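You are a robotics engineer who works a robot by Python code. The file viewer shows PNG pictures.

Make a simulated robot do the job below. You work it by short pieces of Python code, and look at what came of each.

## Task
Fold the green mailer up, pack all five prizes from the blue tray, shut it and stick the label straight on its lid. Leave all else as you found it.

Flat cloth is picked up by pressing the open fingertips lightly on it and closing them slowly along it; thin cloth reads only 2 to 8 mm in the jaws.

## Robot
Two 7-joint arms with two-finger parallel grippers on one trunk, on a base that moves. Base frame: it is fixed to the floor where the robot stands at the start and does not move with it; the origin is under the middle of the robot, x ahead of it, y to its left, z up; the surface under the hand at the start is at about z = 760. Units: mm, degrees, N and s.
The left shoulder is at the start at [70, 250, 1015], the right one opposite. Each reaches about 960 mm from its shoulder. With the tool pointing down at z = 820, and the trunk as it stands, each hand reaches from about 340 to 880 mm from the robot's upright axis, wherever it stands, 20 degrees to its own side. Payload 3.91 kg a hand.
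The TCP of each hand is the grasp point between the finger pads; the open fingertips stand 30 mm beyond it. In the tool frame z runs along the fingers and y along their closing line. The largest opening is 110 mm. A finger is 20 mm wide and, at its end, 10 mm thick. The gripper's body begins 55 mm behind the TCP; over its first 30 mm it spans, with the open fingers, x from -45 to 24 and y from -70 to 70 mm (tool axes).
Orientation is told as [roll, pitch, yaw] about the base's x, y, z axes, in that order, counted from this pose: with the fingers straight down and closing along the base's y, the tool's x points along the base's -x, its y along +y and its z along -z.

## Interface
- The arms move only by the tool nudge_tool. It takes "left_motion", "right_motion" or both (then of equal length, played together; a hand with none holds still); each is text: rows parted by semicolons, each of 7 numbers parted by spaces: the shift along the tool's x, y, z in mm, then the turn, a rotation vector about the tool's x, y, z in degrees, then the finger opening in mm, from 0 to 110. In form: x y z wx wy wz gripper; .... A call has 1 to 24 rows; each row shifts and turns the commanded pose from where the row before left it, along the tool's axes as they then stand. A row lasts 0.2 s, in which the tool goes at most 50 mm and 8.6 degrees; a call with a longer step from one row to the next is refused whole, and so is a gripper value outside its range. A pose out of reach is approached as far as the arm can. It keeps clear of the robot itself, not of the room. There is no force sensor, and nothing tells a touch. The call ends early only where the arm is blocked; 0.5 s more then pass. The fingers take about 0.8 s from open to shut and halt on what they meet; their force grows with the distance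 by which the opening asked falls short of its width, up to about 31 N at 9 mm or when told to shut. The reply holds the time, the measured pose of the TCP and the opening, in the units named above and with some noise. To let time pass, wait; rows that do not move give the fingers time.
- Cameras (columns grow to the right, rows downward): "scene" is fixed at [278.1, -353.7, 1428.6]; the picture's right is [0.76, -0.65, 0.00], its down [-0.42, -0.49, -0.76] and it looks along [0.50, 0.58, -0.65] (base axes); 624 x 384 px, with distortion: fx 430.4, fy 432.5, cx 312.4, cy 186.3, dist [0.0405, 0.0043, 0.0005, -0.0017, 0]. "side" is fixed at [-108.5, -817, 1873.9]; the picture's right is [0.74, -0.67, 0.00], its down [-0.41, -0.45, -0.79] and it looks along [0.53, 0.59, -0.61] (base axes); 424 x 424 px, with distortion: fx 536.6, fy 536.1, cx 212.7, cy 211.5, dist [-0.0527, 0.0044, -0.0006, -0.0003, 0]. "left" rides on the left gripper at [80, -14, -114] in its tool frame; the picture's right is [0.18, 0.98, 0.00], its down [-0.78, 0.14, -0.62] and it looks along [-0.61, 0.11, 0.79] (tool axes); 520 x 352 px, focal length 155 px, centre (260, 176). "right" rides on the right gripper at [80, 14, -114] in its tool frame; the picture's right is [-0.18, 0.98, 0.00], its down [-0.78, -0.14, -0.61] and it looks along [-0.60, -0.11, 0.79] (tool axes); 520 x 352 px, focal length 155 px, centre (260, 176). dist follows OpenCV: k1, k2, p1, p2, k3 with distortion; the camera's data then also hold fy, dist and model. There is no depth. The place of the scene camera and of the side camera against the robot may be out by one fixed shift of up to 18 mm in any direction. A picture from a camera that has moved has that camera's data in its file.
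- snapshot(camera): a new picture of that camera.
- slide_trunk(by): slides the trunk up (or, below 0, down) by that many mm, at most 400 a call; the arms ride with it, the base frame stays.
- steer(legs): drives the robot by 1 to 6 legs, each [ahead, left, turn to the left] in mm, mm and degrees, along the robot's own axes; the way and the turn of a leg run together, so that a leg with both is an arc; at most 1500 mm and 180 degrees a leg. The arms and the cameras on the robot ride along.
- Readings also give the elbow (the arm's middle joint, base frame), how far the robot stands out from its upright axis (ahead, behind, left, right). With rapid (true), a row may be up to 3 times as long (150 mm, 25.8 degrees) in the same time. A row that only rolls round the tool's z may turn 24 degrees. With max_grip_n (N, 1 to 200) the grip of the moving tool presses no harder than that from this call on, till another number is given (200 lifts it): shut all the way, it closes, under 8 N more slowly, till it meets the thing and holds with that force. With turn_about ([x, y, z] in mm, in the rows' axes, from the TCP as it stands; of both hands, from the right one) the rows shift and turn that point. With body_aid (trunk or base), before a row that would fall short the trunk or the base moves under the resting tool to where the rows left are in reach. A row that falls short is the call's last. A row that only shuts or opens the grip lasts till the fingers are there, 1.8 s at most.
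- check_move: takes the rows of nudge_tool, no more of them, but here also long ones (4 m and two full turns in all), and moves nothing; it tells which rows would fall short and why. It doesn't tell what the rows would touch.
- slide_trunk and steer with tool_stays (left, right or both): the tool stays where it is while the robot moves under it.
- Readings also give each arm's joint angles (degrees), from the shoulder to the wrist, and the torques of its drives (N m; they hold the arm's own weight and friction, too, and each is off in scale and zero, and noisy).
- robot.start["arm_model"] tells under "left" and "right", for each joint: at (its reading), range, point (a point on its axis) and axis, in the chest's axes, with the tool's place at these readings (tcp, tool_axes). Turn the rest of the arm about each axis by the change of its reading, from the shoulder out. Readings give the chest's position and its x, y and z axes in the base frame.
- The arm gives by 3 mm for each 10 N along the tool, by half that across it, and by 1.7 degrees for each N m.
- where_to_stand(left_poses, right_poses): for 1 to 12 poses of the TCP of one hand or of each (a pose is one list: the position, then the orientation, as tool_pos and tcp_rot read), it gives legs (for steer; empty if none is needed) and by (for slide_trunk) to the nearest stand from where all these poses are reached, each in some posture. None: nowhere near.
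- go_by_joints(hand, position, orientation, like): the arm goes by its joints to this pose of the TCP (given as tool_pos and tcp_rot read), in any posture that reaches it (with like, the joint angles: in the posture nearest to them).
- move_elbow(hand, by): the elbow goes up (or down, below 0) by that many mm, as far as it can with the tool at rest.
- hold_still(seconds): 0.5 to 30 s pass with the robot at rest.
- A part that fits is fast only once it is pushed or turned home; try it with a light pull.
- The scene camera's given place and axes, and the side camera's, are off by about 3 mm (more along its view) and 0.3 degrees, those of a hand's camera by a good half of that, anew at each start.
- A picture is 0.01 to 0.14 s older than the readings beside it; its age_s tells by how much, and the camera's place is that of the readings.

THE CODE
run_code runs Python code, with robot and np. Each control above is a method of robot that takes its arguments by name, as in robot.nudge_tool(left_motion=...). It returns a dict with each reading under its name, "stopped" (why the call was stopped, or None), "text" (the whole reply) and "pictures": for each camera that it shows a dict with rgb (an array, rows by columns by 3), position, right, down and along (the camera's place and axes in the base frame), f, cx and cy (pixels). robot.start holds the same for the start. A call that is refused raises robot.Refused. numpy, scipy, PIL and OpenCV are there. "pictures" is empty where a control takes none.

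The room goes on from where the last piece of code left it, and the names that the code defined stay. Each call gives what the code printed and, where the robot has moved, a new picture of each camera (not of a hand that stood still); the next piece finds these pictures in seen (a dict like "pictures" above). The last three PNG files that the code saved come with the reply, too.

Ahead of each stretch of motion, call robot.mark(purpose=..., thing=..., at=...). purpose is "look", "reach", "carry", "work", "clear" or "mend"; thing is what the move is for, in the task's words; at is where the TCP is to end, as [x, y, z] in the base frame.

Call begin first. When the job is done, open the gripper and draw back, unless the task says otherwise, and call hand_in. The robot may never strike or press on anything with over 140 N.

Request:
begin()

```text
The code runs in /workdir/runs/start0.
t: 0.0
left_tool_pos: [479.6, 241.9, 904.9]
left_tcp_rot: [-0.1, 0.2, -0.1]
left_finger_gap: 109.9
left_joint angles: [70.5, 49.6, -53.1, 121.3, 90.0, -114.9, 67.6]
left_joint torques: [20.57, 3.21, 8.47, -0.28, 0.09, 0.27, 0.16]
left_elbow: [328.9, 541.8, 936.1]
right_tool_pos: [589.3, -233.5, 951.5]
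right_tcp_rot: [0.0, 0.1, 0.0]
right_finger_gap: 109.8
right_joint angles: [82.4, 41.3, -60.4, 99.2, 87.8, -115.0, 55.8]
right_joint torques: [22.31, 1.04, 8.99, 0.41, 0.11, 0.02, 0.05]
right_elbow: [382.6, -500.1, 981.6]
trunk travel left (down, up): [-450.0, 490.0]
robot x, y, heading: [-0.4, 3.4, 0.2]
stands out: [645.0, 290.0, 627.0, 586.0]
chest position: [3.9, 1.6, 1018.9]
chest axes: [[1.0, 0.0, -0.0039], [0.0, 1.0, -0.0001], [0.0039, 0.0001, 1.0]]
at 0 s; pictures: scene, right, left, side
```

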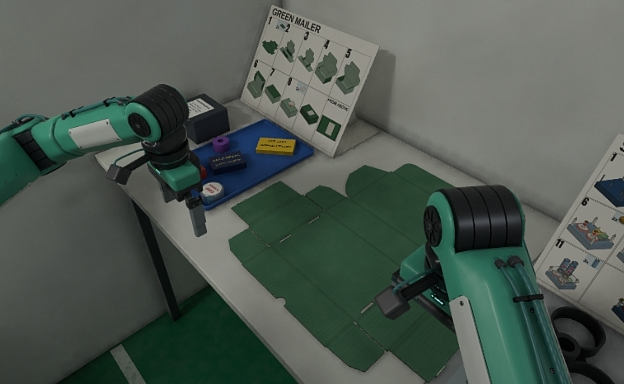

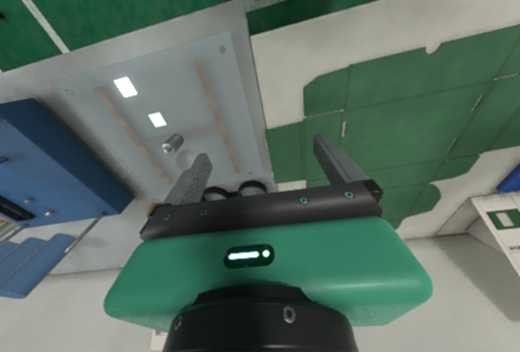

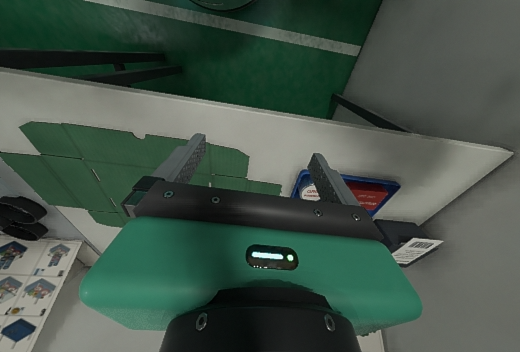

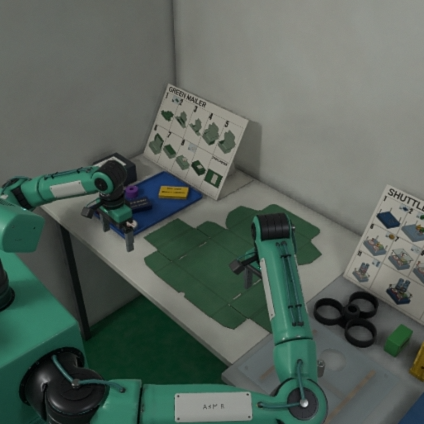

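```python
import numpy as np, cv2
from PIL import Image
print(robot.start.keys())
print(robot.start['text'])
P=robot.start['pictures']
for k,v in P.items():
    print(k,{a:(b if a!='rgb' else b.shape) for a,b in v.items()})
def up(img,box,s,name):
    x0,y0,x1,y1=box
    im=Image.fromarray(img[y0:y1,x0:x1]).resize((int((x1-x0)*s),int((y1-y0)*s)),Image.LANCZOS)
    im.save(name)
up(P['scene']['rgb'],(230,0,390,165),7,'a.png')
up(P['scene']['rgb'],(160,80,480,384),4,'b.png')
up(P['side']['rgb'],(70,70,424,424),3,'c.png')
print(robot.start['arm_model'])
```

```text
dict_keys(['stopped', 'text', 't', 'left_tool_pos', 'left_tcp_rot', 'left_finger_gap', 'left_joint angles', 'left_joint torques', 'left_elbow', 'right_tool_pos', 'right_tcp_rot', 'right_finger_gap', 'right_joint angles', 'right_joint torques', 'right_elbow', 'trunk travel left (down, up)', 'robot x, y, heading', 'stands out', 'chest position', 'chest axes', 'pictures', 'arm_model'])
t: 0.0
left_tool_pos: [479.6, 241.9, 904.9]
left_tcp_rot: [-0.1, 0.2, -0.1]
left_finger_gap: 109.9
left_joint angles: [70.5, 49.6, -53.1, 121.3, 90.0, -114.9, 67.6]
left_joint torques: [20.57, 3.21, 8.47, -0.28, 0.09, 0.27, 0.16]
left_elbow: [328.9, 541.8, 936.1]
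right_tool_pos: [589.3, -233.5, 951.5]
right_tcp_rot: [0.0, 0.1, 0.0]
right_finger_gap: 109.8
right_joint angles: [82.4, 41.3, -60.4, 99.2, 87.8, -115.0, 55.8]
right_joint torques: [22.31, 1.04, 8.99, 0.41, 0.11, 0.02, 0.05]
right_elbow: [382.6, -500.1, 981.6]
trunk travel left (down, up): [-450.0, 490.0]
robot x, y, heading: [-0.4, 3.4, 0.2]
stands out: [645.0, 290.0, 627.0, 586.0]
chest position: [3.9, 1.6, 1018.9]
chest axes: [[1.0, 0.0, -0.0039], [0.0, 1.0, -0.0001], [0.0039, 0.0001, 1.0]]
scene {'position': array([ 278.1, -353.7, 1428.6]), 'right': array([ 0.7593, -0.6507,  0.    ]), 'down': array([-0.4205, -0.4907, -0.7631]), 'along': array([ 0.4966,  0.5794, -0.6463]), 'f': 430.4, 'cx': 312.4, 'cy': 186.3, 'fy': 432.5, 'dist': array([ 0.0405,  0.0043,  0.0005, -0.0017,  0.    ]), 'model': 'radial', 'age_s': 0.066, 'rgb': (384, 624, 3)}
right {'position': array([ 509. , -218.7, 1063.6]), 'right': array([ 0.1792,  0.9838, -0.0022]), 'down': array([ 0.7761, -0.1399,  0.6148]), 'along': array([ 0.6046, -0.1119, -0.7887]), 'f': 154.8, 'cx': 260.0, 'cy': 176.0, 'age_s': 0.031, 'rgb': (352, 520, 3)}
left {'position': array([ 399.2,  227.4, 1019.3]), 'right': array([-1.784e-01,  9.839e-01, -2.000e-04]), 'down': array([0.7767, 0.141 , 0.6139]), 'along': array([ 0.6041,  0.1094, -0.7894]), 'f': 154.8, 'cx': 260.0, 'cy': 176.0, 'age_s': 0.016, 'rgb': (352, 520, 3)}
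side {'position': array([-108.5, -817. , 1873.9]), 'right': array([ 0.7403, -0.6723,  0.    ]), 'down': array([-0.409 , -0.4503, -0.7937]), 'along': array([ 0.5337,  0.5876, -0.6083]), 'f': 536.6, 'cx': 212.7, 'cy': 211.5, 'fy': 536.1, 'dist': array([-0.0527,  0.0044, -0.0006, -0.0003,  0.    ]), 'model': 'radial', 'age_s': 0.105, 'rgb': (424, 424, 3)}
{'left': {'at': [70.46, 49.62, -53.09, 121.31, 90.04, -114.94, 67.6], 'range': [[-66.0, 170.0], [-23.0, 147.0], [-147.0, 147.0], [2.0, 144.0], [-164.0, 164.0], [-115.0, 115.0], [-172.0, 172.0]], 'point': [[66.0, 174.3, -3.9], [66.0, 249.9, -3.9], [139.4, 341.3, -29.6], [326.1, 544.2, -82.2], [385.2, 452.6, -32.0], [471.5, 241.6, 74.5], [471.9, 241.6, 19.5]], 'axis': [[0.0, -1.0, -0.0001], [0.3308, -0.0001, 0.9437], [-0.6114, -0.7618, 0.2142], [0.1673, -0.389, -0.9059], [-0.3431, 0.8385, -0.4234], [-0.9244, -0.3814, -0.0063], [-0.0065, -0.0005, 1.0]], 'slides': [False, False, False, False, False, False, False], 'tcp': [472.7, 241.7, -115.4], 'tool_axes': [[-1.0, -0.0003, -0.0065], [-0.0003, 1.0, 0.0005], [0.0065, 0.0005, -1.0]]}, 'right': {'at': [82.36, 41.32, -60.42, 99.2, 87.76, -115.0, 55.83], 'range': [[-66.0, 170.0], [-23.0, 147.0], [-147.0, 147.0], [2.0, 144.0], [-164.0, 164.0], [-115.0, 115.0], [-172.0, 172.0]], 'point': [[66.1, -174.5, -3.9], [66.1, -250.1, -3.9], [155.4, -329.4, -15.6], [376.6, -501.2, -34.4], [453.2, -423.3, 15.4], [580.5, -234.5, 122.5], [580.9, -234.6, 67.5]], 'axis': [[0.0, -1.0, -0.0001], [-0.129, 0.0001, -0.9916], [0.7448, -0.6602, -0.097], [-0.2111, -0.3709, 0.9044], [0.5059, 0.7502, 0.4258], [0.8275, -0.5615, 0.0062], [0.0071, -0.0006, -1.0]], 'slides': [False, False, False, False, False, False, False], 'tcp': [581.9, -234.6, -67.5], 'tool_axes': [[-1.0, -0.0003, -0.0071], [-0.0003, 1.0, -0.0006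], [0.0071, -0.0006, -1.0]]}}
at 0 s; pictures: a.png, b.png, c.png
```

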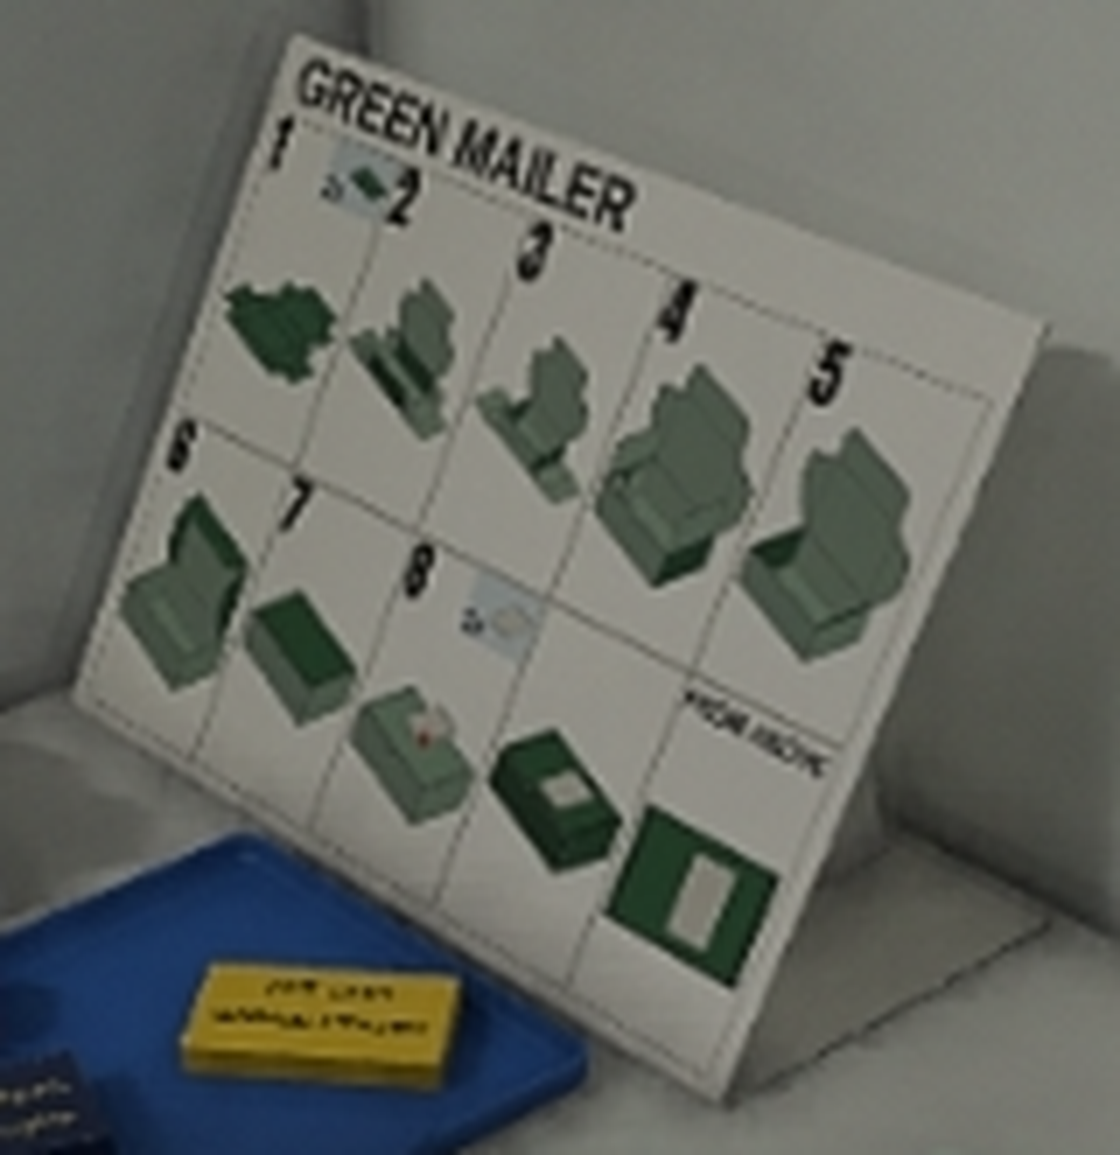

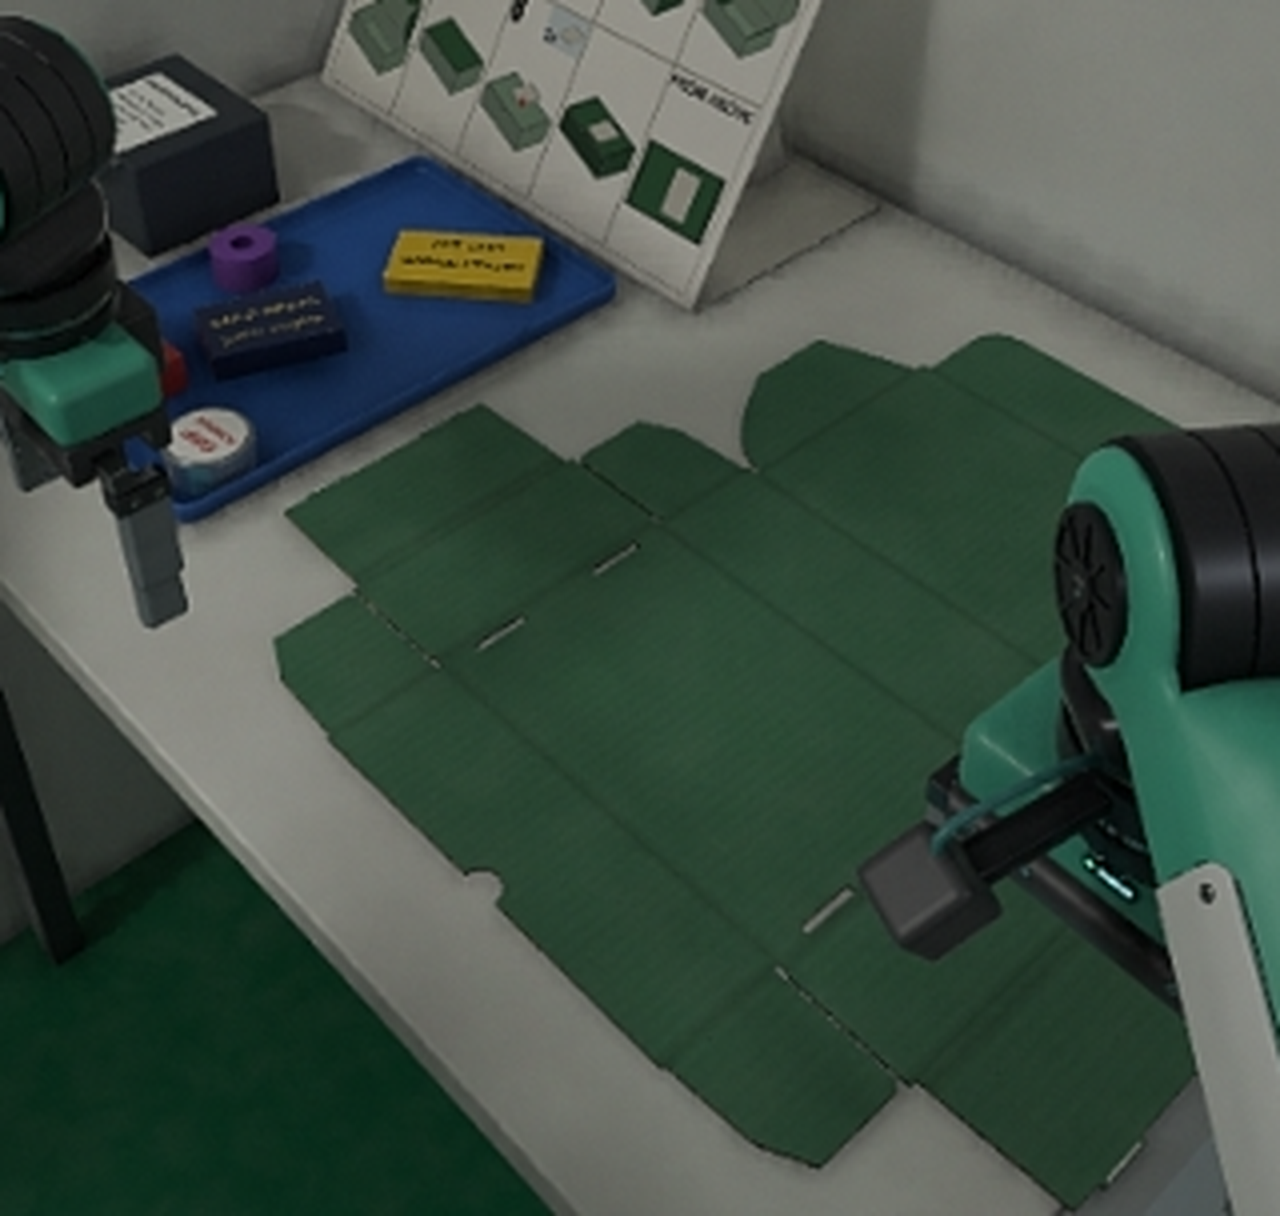

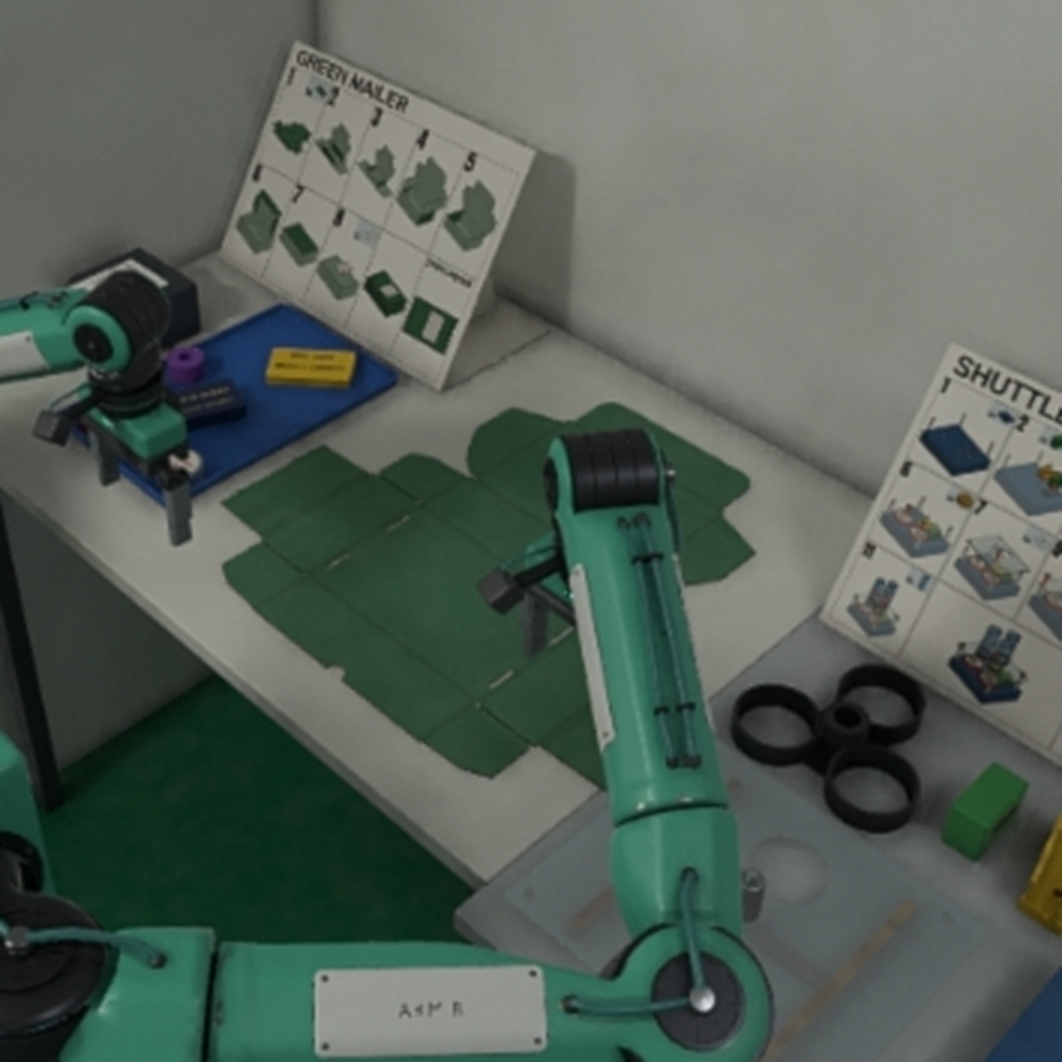

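```python
from scipy.spatial.transform import Rotation as Rot
def snap(cam,n=1):
    ims=[]
    for i in range(n):
        r=robot.snapshot(camera=cam)
        p=r['pictures'][cam]; ims.append(p['rgb'].astype(np.float32))
    p=dict(p); p['rgb']=np.clip(np.mean(ims,0),0,255); p['r']=r
    return p
def proj(p,X):
    X=np.asarray(X,float); d=X-p['position']
    z=d@p['along']; x=d@p['right']/z; y=d@p['down']/z
    if 'dist' in p:
        k1,k2,p1,p2,k3=p['dist']; r2=x*x+y*y; f=1+k1*r2+k2*r2**2+k3*r2**3
        x,y=x*f+2*p1*x*y+p2*(r2+2*x*x), y*f+p1*(r2+2*y*y)+2*p2*x*y
    u=p['f']*x+p['cx']; v=p.get('fy',p['f'])*y+p['cy']
    u=np.where(z>0,u,-1e4); 
    return np.stack([u,v],-1)
def ray(p,uv):
    x=(uv[0]-p['cx'])/p['f']; y=(uv[1]-p['cy'])/p.get('fy',p['f'])
    if 'dist' in p:
        K=np.eye(3); x,y=cv2.undistortPoints(np.array([[[x,y]]],float),K,np.array(p['dist'],float))[0,0]
    d=p['along']+x*p['right']+y*p['down']; return d/np.linalg.norm(d)
def bp(p,uv,z):
    d=ray(p,uv); return p['position']+d*(z-p['position'][2])/d[2]
def tri(obs):
    A=np.zeros((3,3));b=np.zeros(3)
    for p,uv in obs:
        d=ray(p,uv);M=np.eye(3)-np.outer(d,d);A+=M;b+=M@p['position']
    X=np.linalg.solve(A,b)
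    return X,[np.round(proj(p,X)-uv,1) for p,uv in obs]
def rect(p,z,xr,yr,s=2,grid=50,gain=1.0):
    # picture: up=+x, left=+y
    xs=np.arange(xr[1],xr[0],-1/s); ys=np.arange(yr[1],yr[0],-1/s)
    Y,X=np.meshgrid(ys,xs); W=np.stack([X,Y,np.full_like(X,z)],-1)
    uv=proj(p,W).astype(np.float32)
    im=cv2.remap(np.asarray(p['rgb'],np.float32),uv[...,0],uv[...,1],cv2.INTER_CUBIC)
    im=np.clip(im*gain,0,255).astype(np.uint8).copy()
    if grid:
        for x in range(int(np.ceil(xr[0]/grid))*grid,int(xr[1])+1,grid):
            r=int((xr[1]-x)*s); cv2.putText(im,str(x),(2,r),0,0.4,(255,255,0),1)
            for y in range(int(np.ceil(yr[0]/grid))*grid,int(yr[1])+1,grid):
                c=int((yr[1]-y)*s); cv2.drawMarker(im,(c,r),(255,255,0),cv2.MARKER_CROSS,7,1)
        for y in range(int(np.ceil(yr[0]/grid))*grid,int(yr[1])+1,grid):
            c=int((yr[1]-y)*s); cv2.putText(im,str(y),(c,12),0,0.4,(255,255,0),1)
    return im
def save(im,name): Image.fromarray(np.clip(im,0,255).astype(np.uint8)).save(name)
def crop(p,box,s,gain=1.0,ticks=True):
    x0,y0,x1,y1=box; img=np.asarray(p['rgb'],np.float32)
    # pixel centre convention: out = (u-x0+.5)*s
    im=cv2.resize(img[y0:y1,x0:x1],None,fx=s,fy=s,interpolation=cv2.INTER_CUBIC)
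    im=np.clip(im*gain,0,255).astype(np.uint8).copy()
    if ticks:
        st=10 if s>=5 else 20
        for u in range((x0//st+1)*st,x1,st):
            c=int((u-x0+.5)*s); cv2.line(im,(c,0),(c,6),(255,255,0),1); cv2.putText(im,str(u),(c-10,18),0,0.35,(255,255,0),1)
        for v in range((y0//st+1)*st,y1,st):
            c=int((v-y0+.5)*s); cv2.line(im,(0,c),(6,c),(255,255,0),1); cv2.putText(im,str(v),(8,c+4),0,0.35,(255,255,0),1)
    return im
S0={c:snap(c,12) for c in ['scene','side','left','right']}
print(S0['scene']['r']['t'])
save(rect(S0['scene'],760,(380,1050),(-350,650),1.5,gain=1.6),'a.png')
save(rect(S0['side'],760,(380,1050),(-350,650),1.5,gain=1.6),'b.png')
save(rect(S0['right'],760,(380,1050),(-350,650),1.5,gain=1.3),'c.png')
```

```text
Traceback (most recent call last):
  File "code2", line 61, in <module>
    print(S0['scene']['r']['t'])
          ~~~~~~~~~~~~~~~~^^^^^
KeyError: 't'
at 0 s; pictures: none, as the robot has not moved
```

```python
print(S0['scene']['r'].keys(), S0['scene']['r']['text'])
save(rect(S0['scene'],760,(380,1050),(-350,650),1.5,gain=1.6),'a.png')
save(rect(S0['side'],760,(380,1050),(-350,650),1.5,gain=1.6),'b.png')
save(rect(S0['right'],760,(380,1050),(-350,650),1.5,gain=1.3),'c.png')
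```

```text
dict_keys(['stopped', 'text', 'taken', 'pictures']) taken
at 0 s; pictures: a.png, b.png, c.png
```

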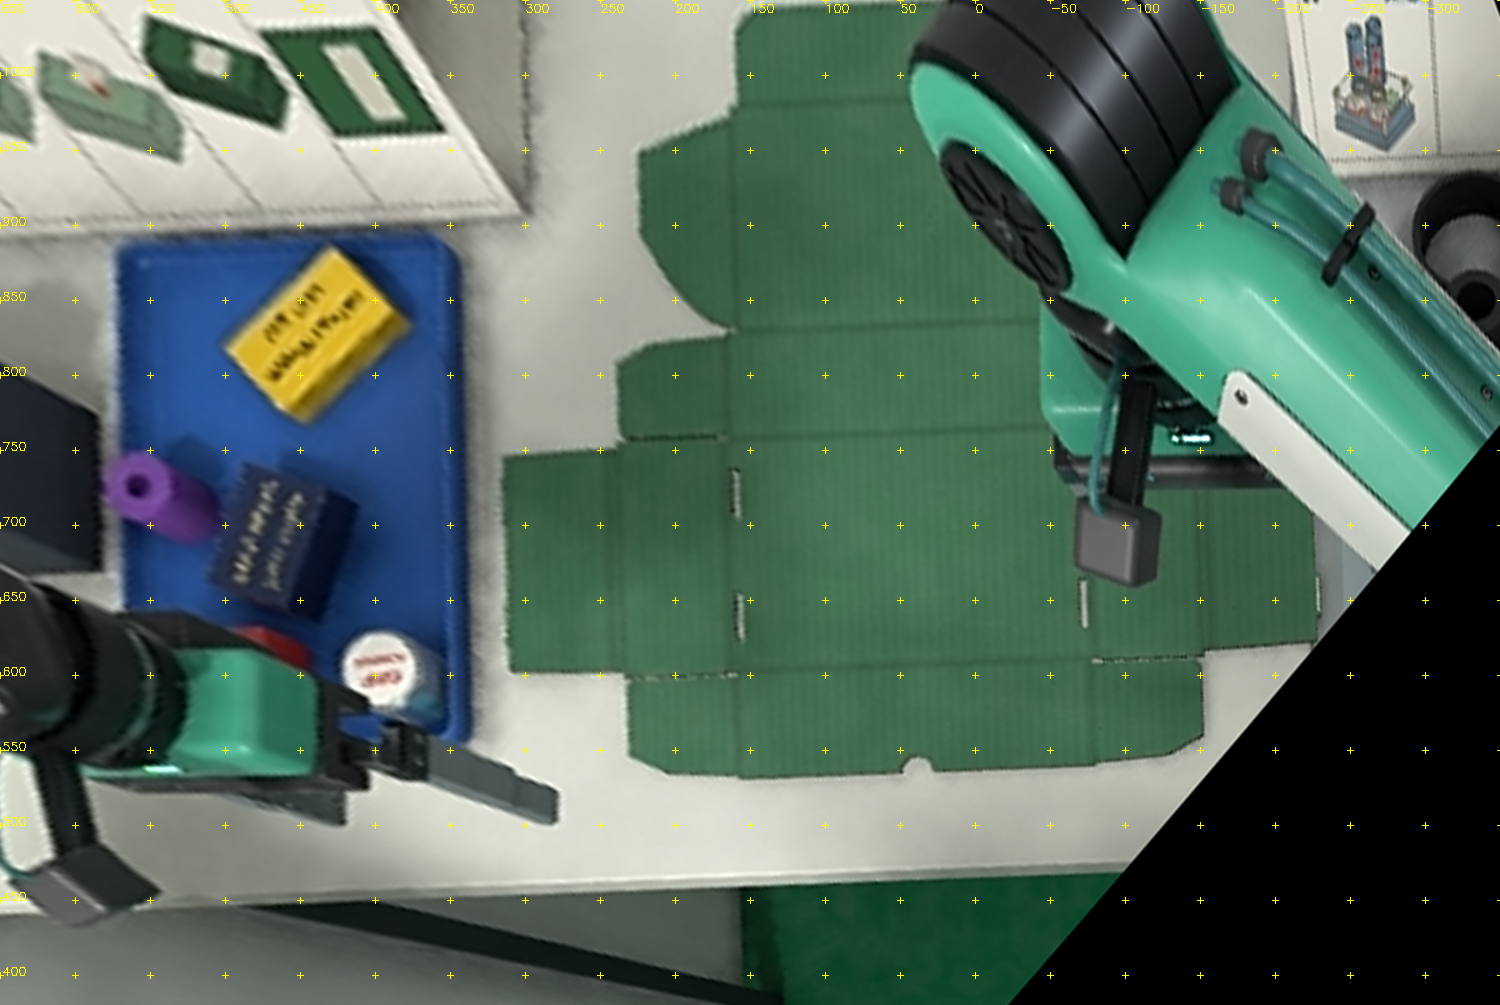

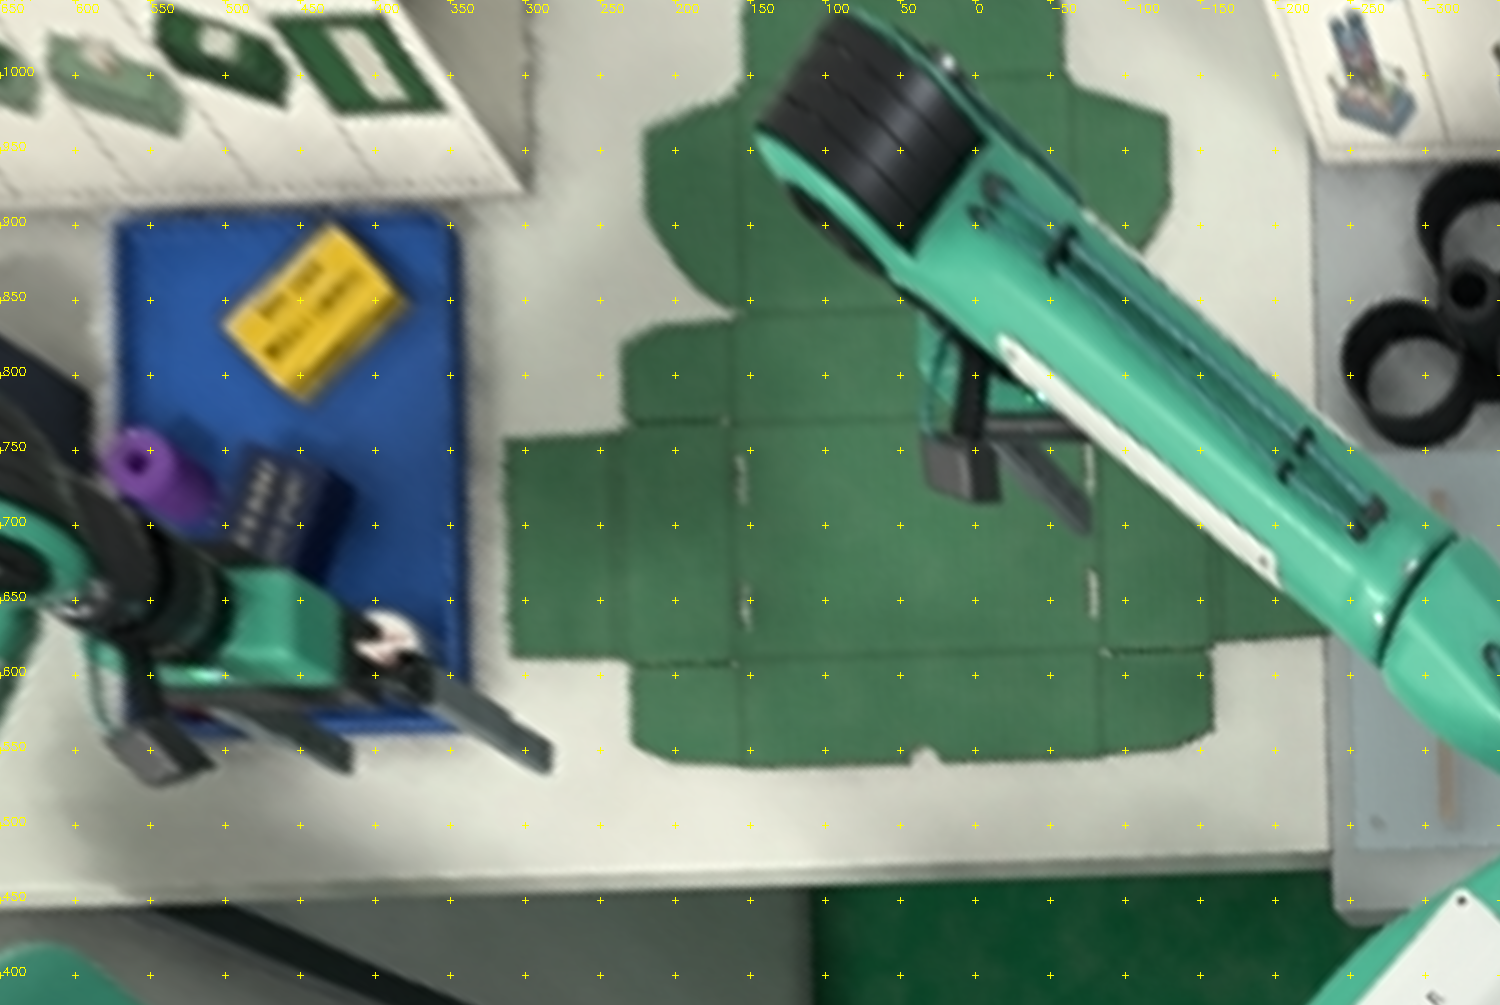

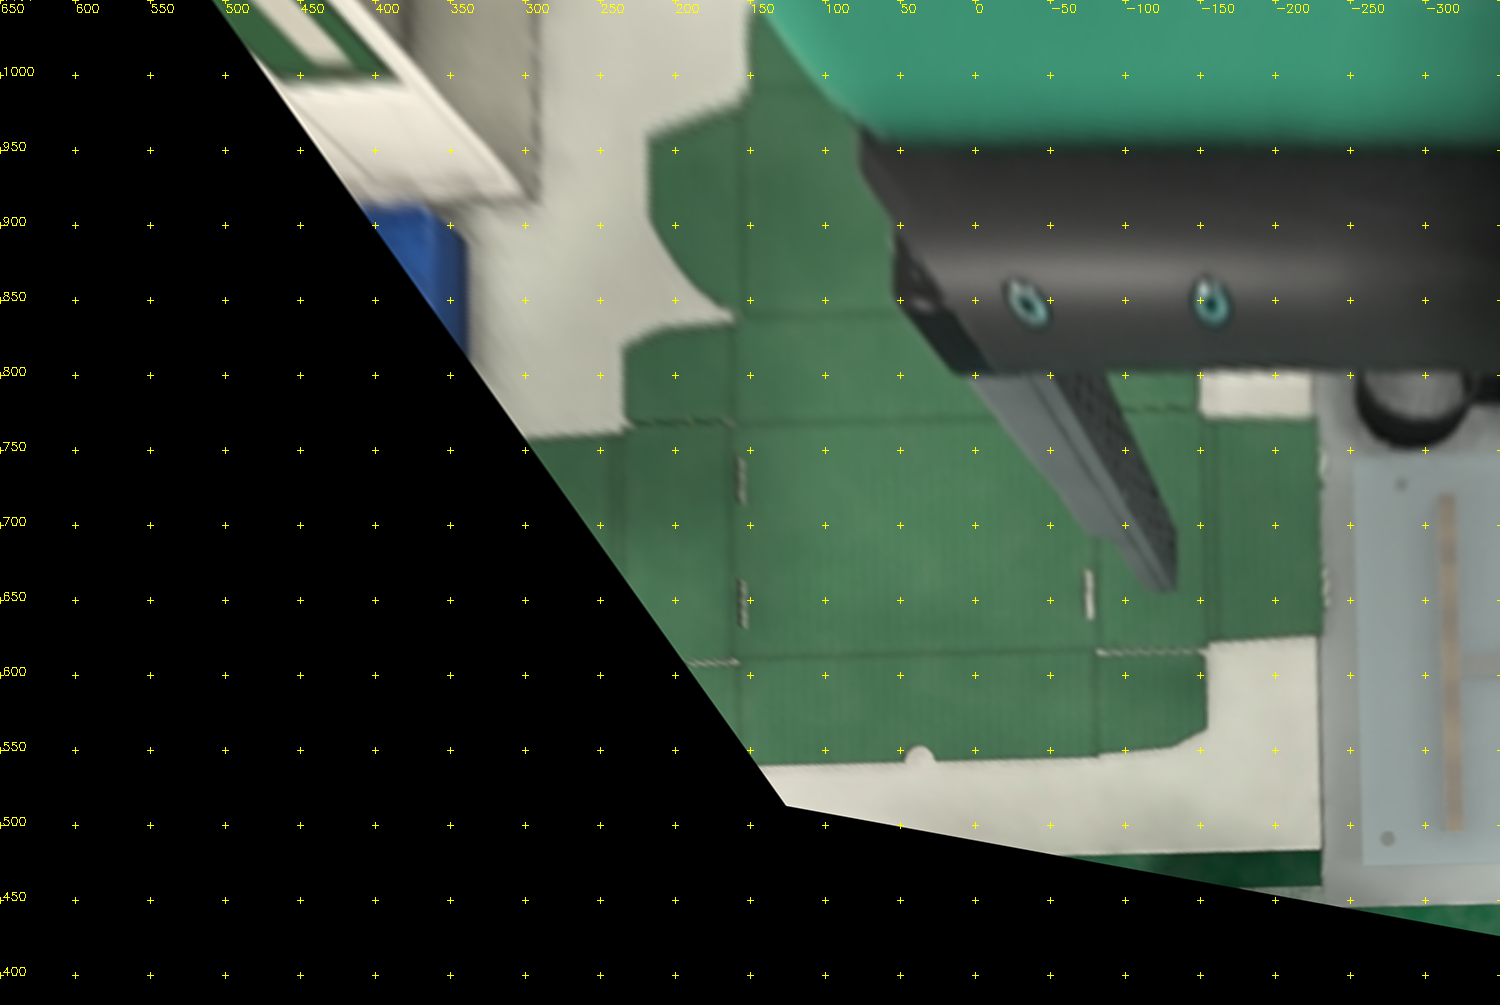

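```python
save(rect(S0['left'],760,(380,1050),(-350,850),1.2,gain=1.5),'a.png')
# card rectification from scene
src=np.float32([[230+293/7,35/7],[230+1048/7,325/7],[230+725/7,1103/7],[230+73/7,697/7]])-0.5
W,H=1500,1050
M=cv2.getPerspectiveTransform(src,np.float32([[0,0],[W,0],[W,H],[0,H]]))
im=cv2.warpPerspective(S0['scene']['rgb'],M,(W,H),flags=cv2.INTER_CUBIC)
save(im*1.7,'b.png')
save(np.hstack([crop(S0['left'],(270,140,480,290),4,1.5), crop(S0['scene'],(140,70,290,220),4,1.6)]),'c.png')
```

```text
at 0 s; pictures: a.png, b.png, c.png
```

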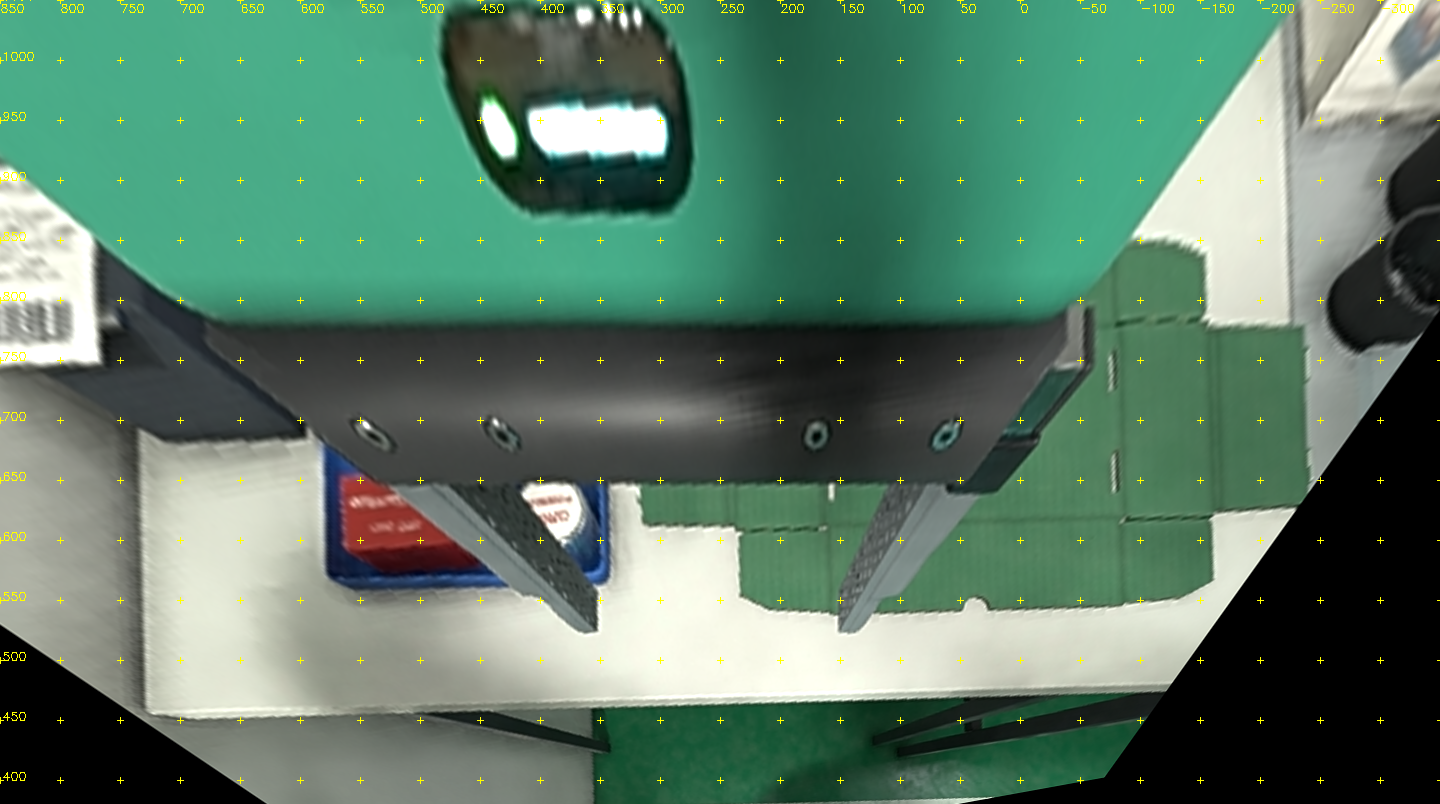

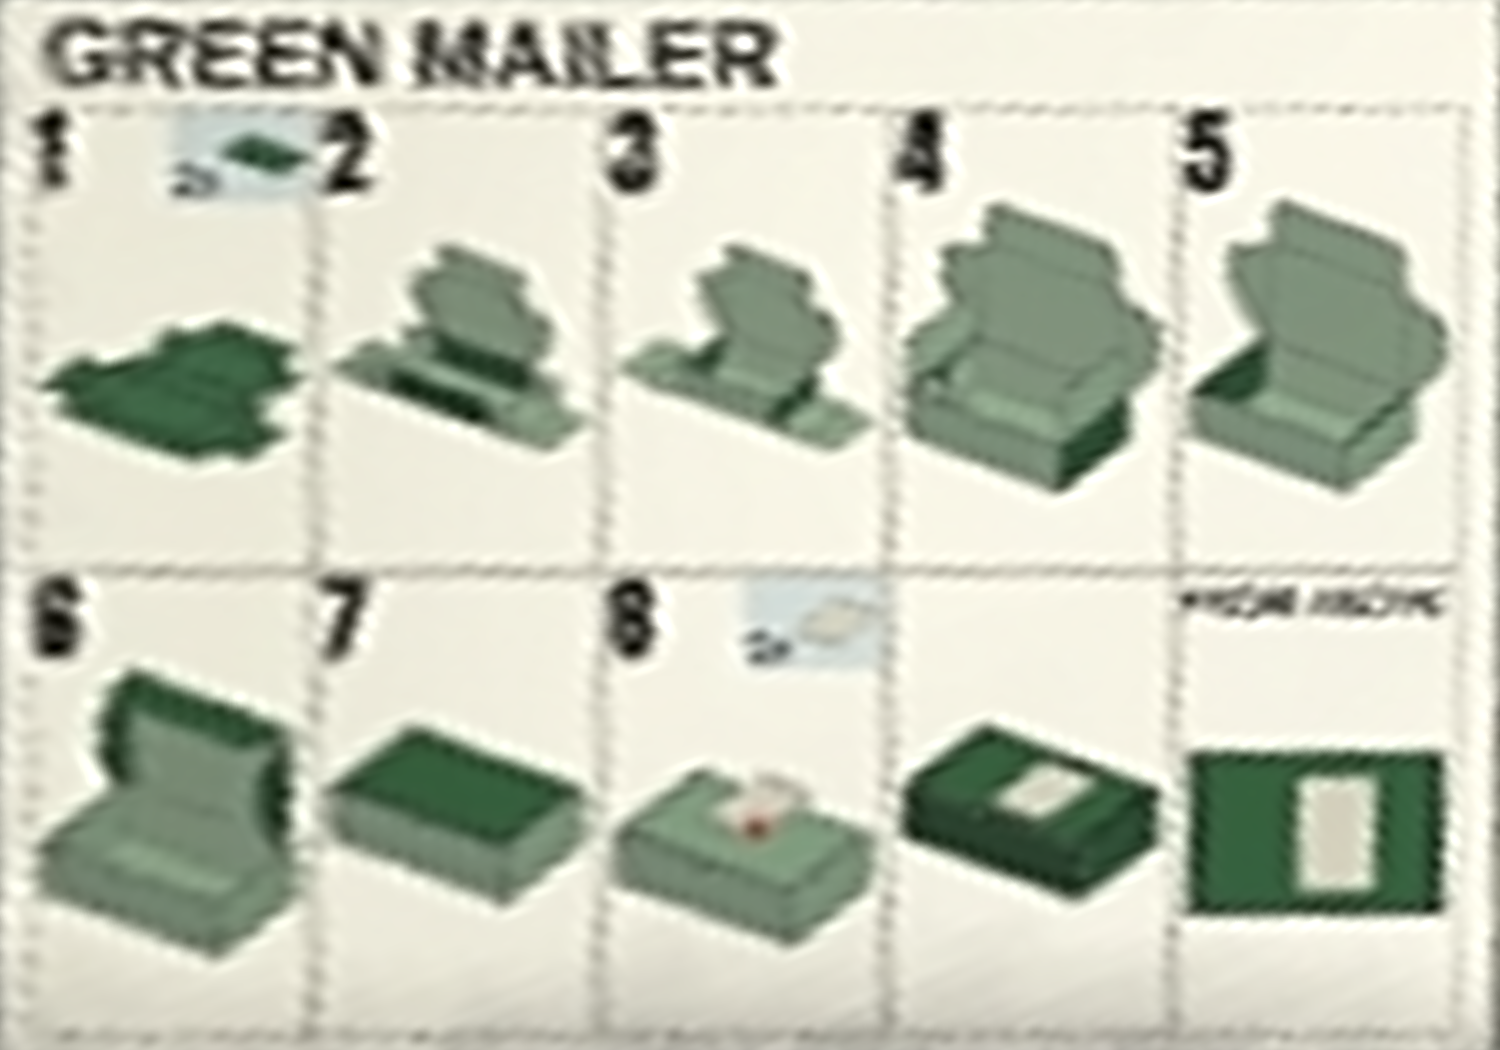

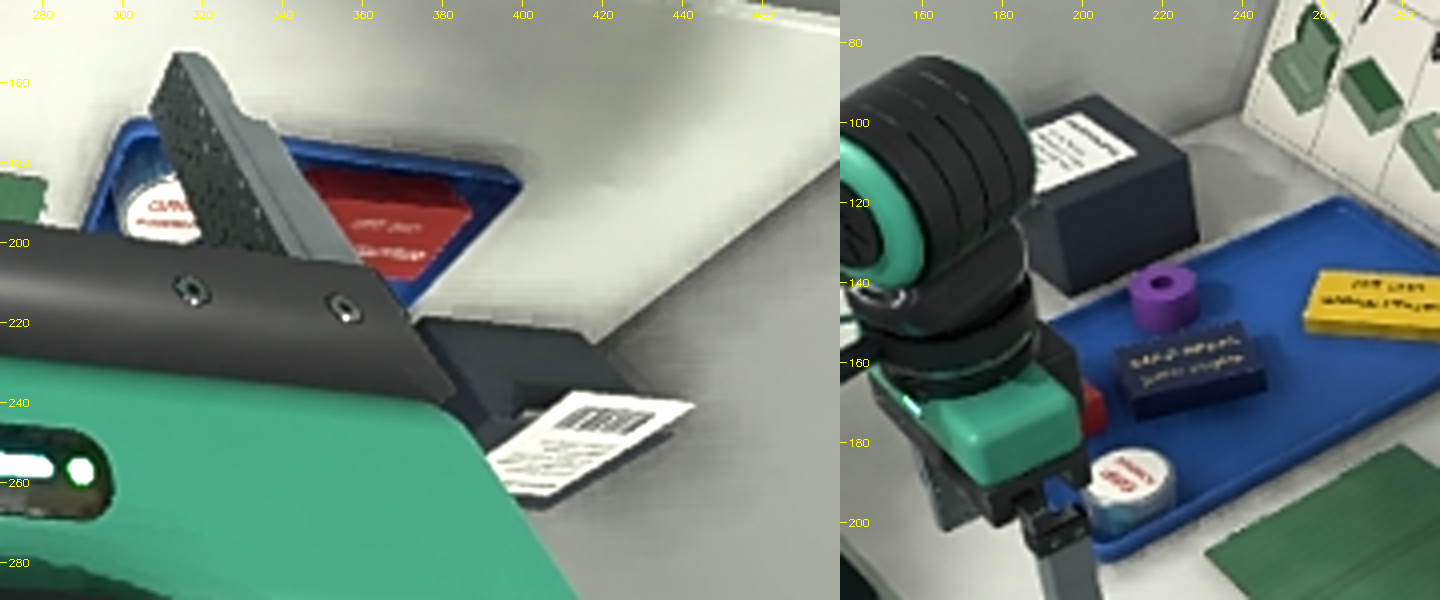

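```python
save(crop(S0['left'],(0,105,300,240),5,1.5),'a.png')
save(crop(S0['right'],(255,10,520,240),5,1.3),'b.png')
save(crop(S0['scene'],(220,155,470,384),6,1.8),'c.png')
```

```text
at 0 s; pictures: a.png, b.png, c.png
```

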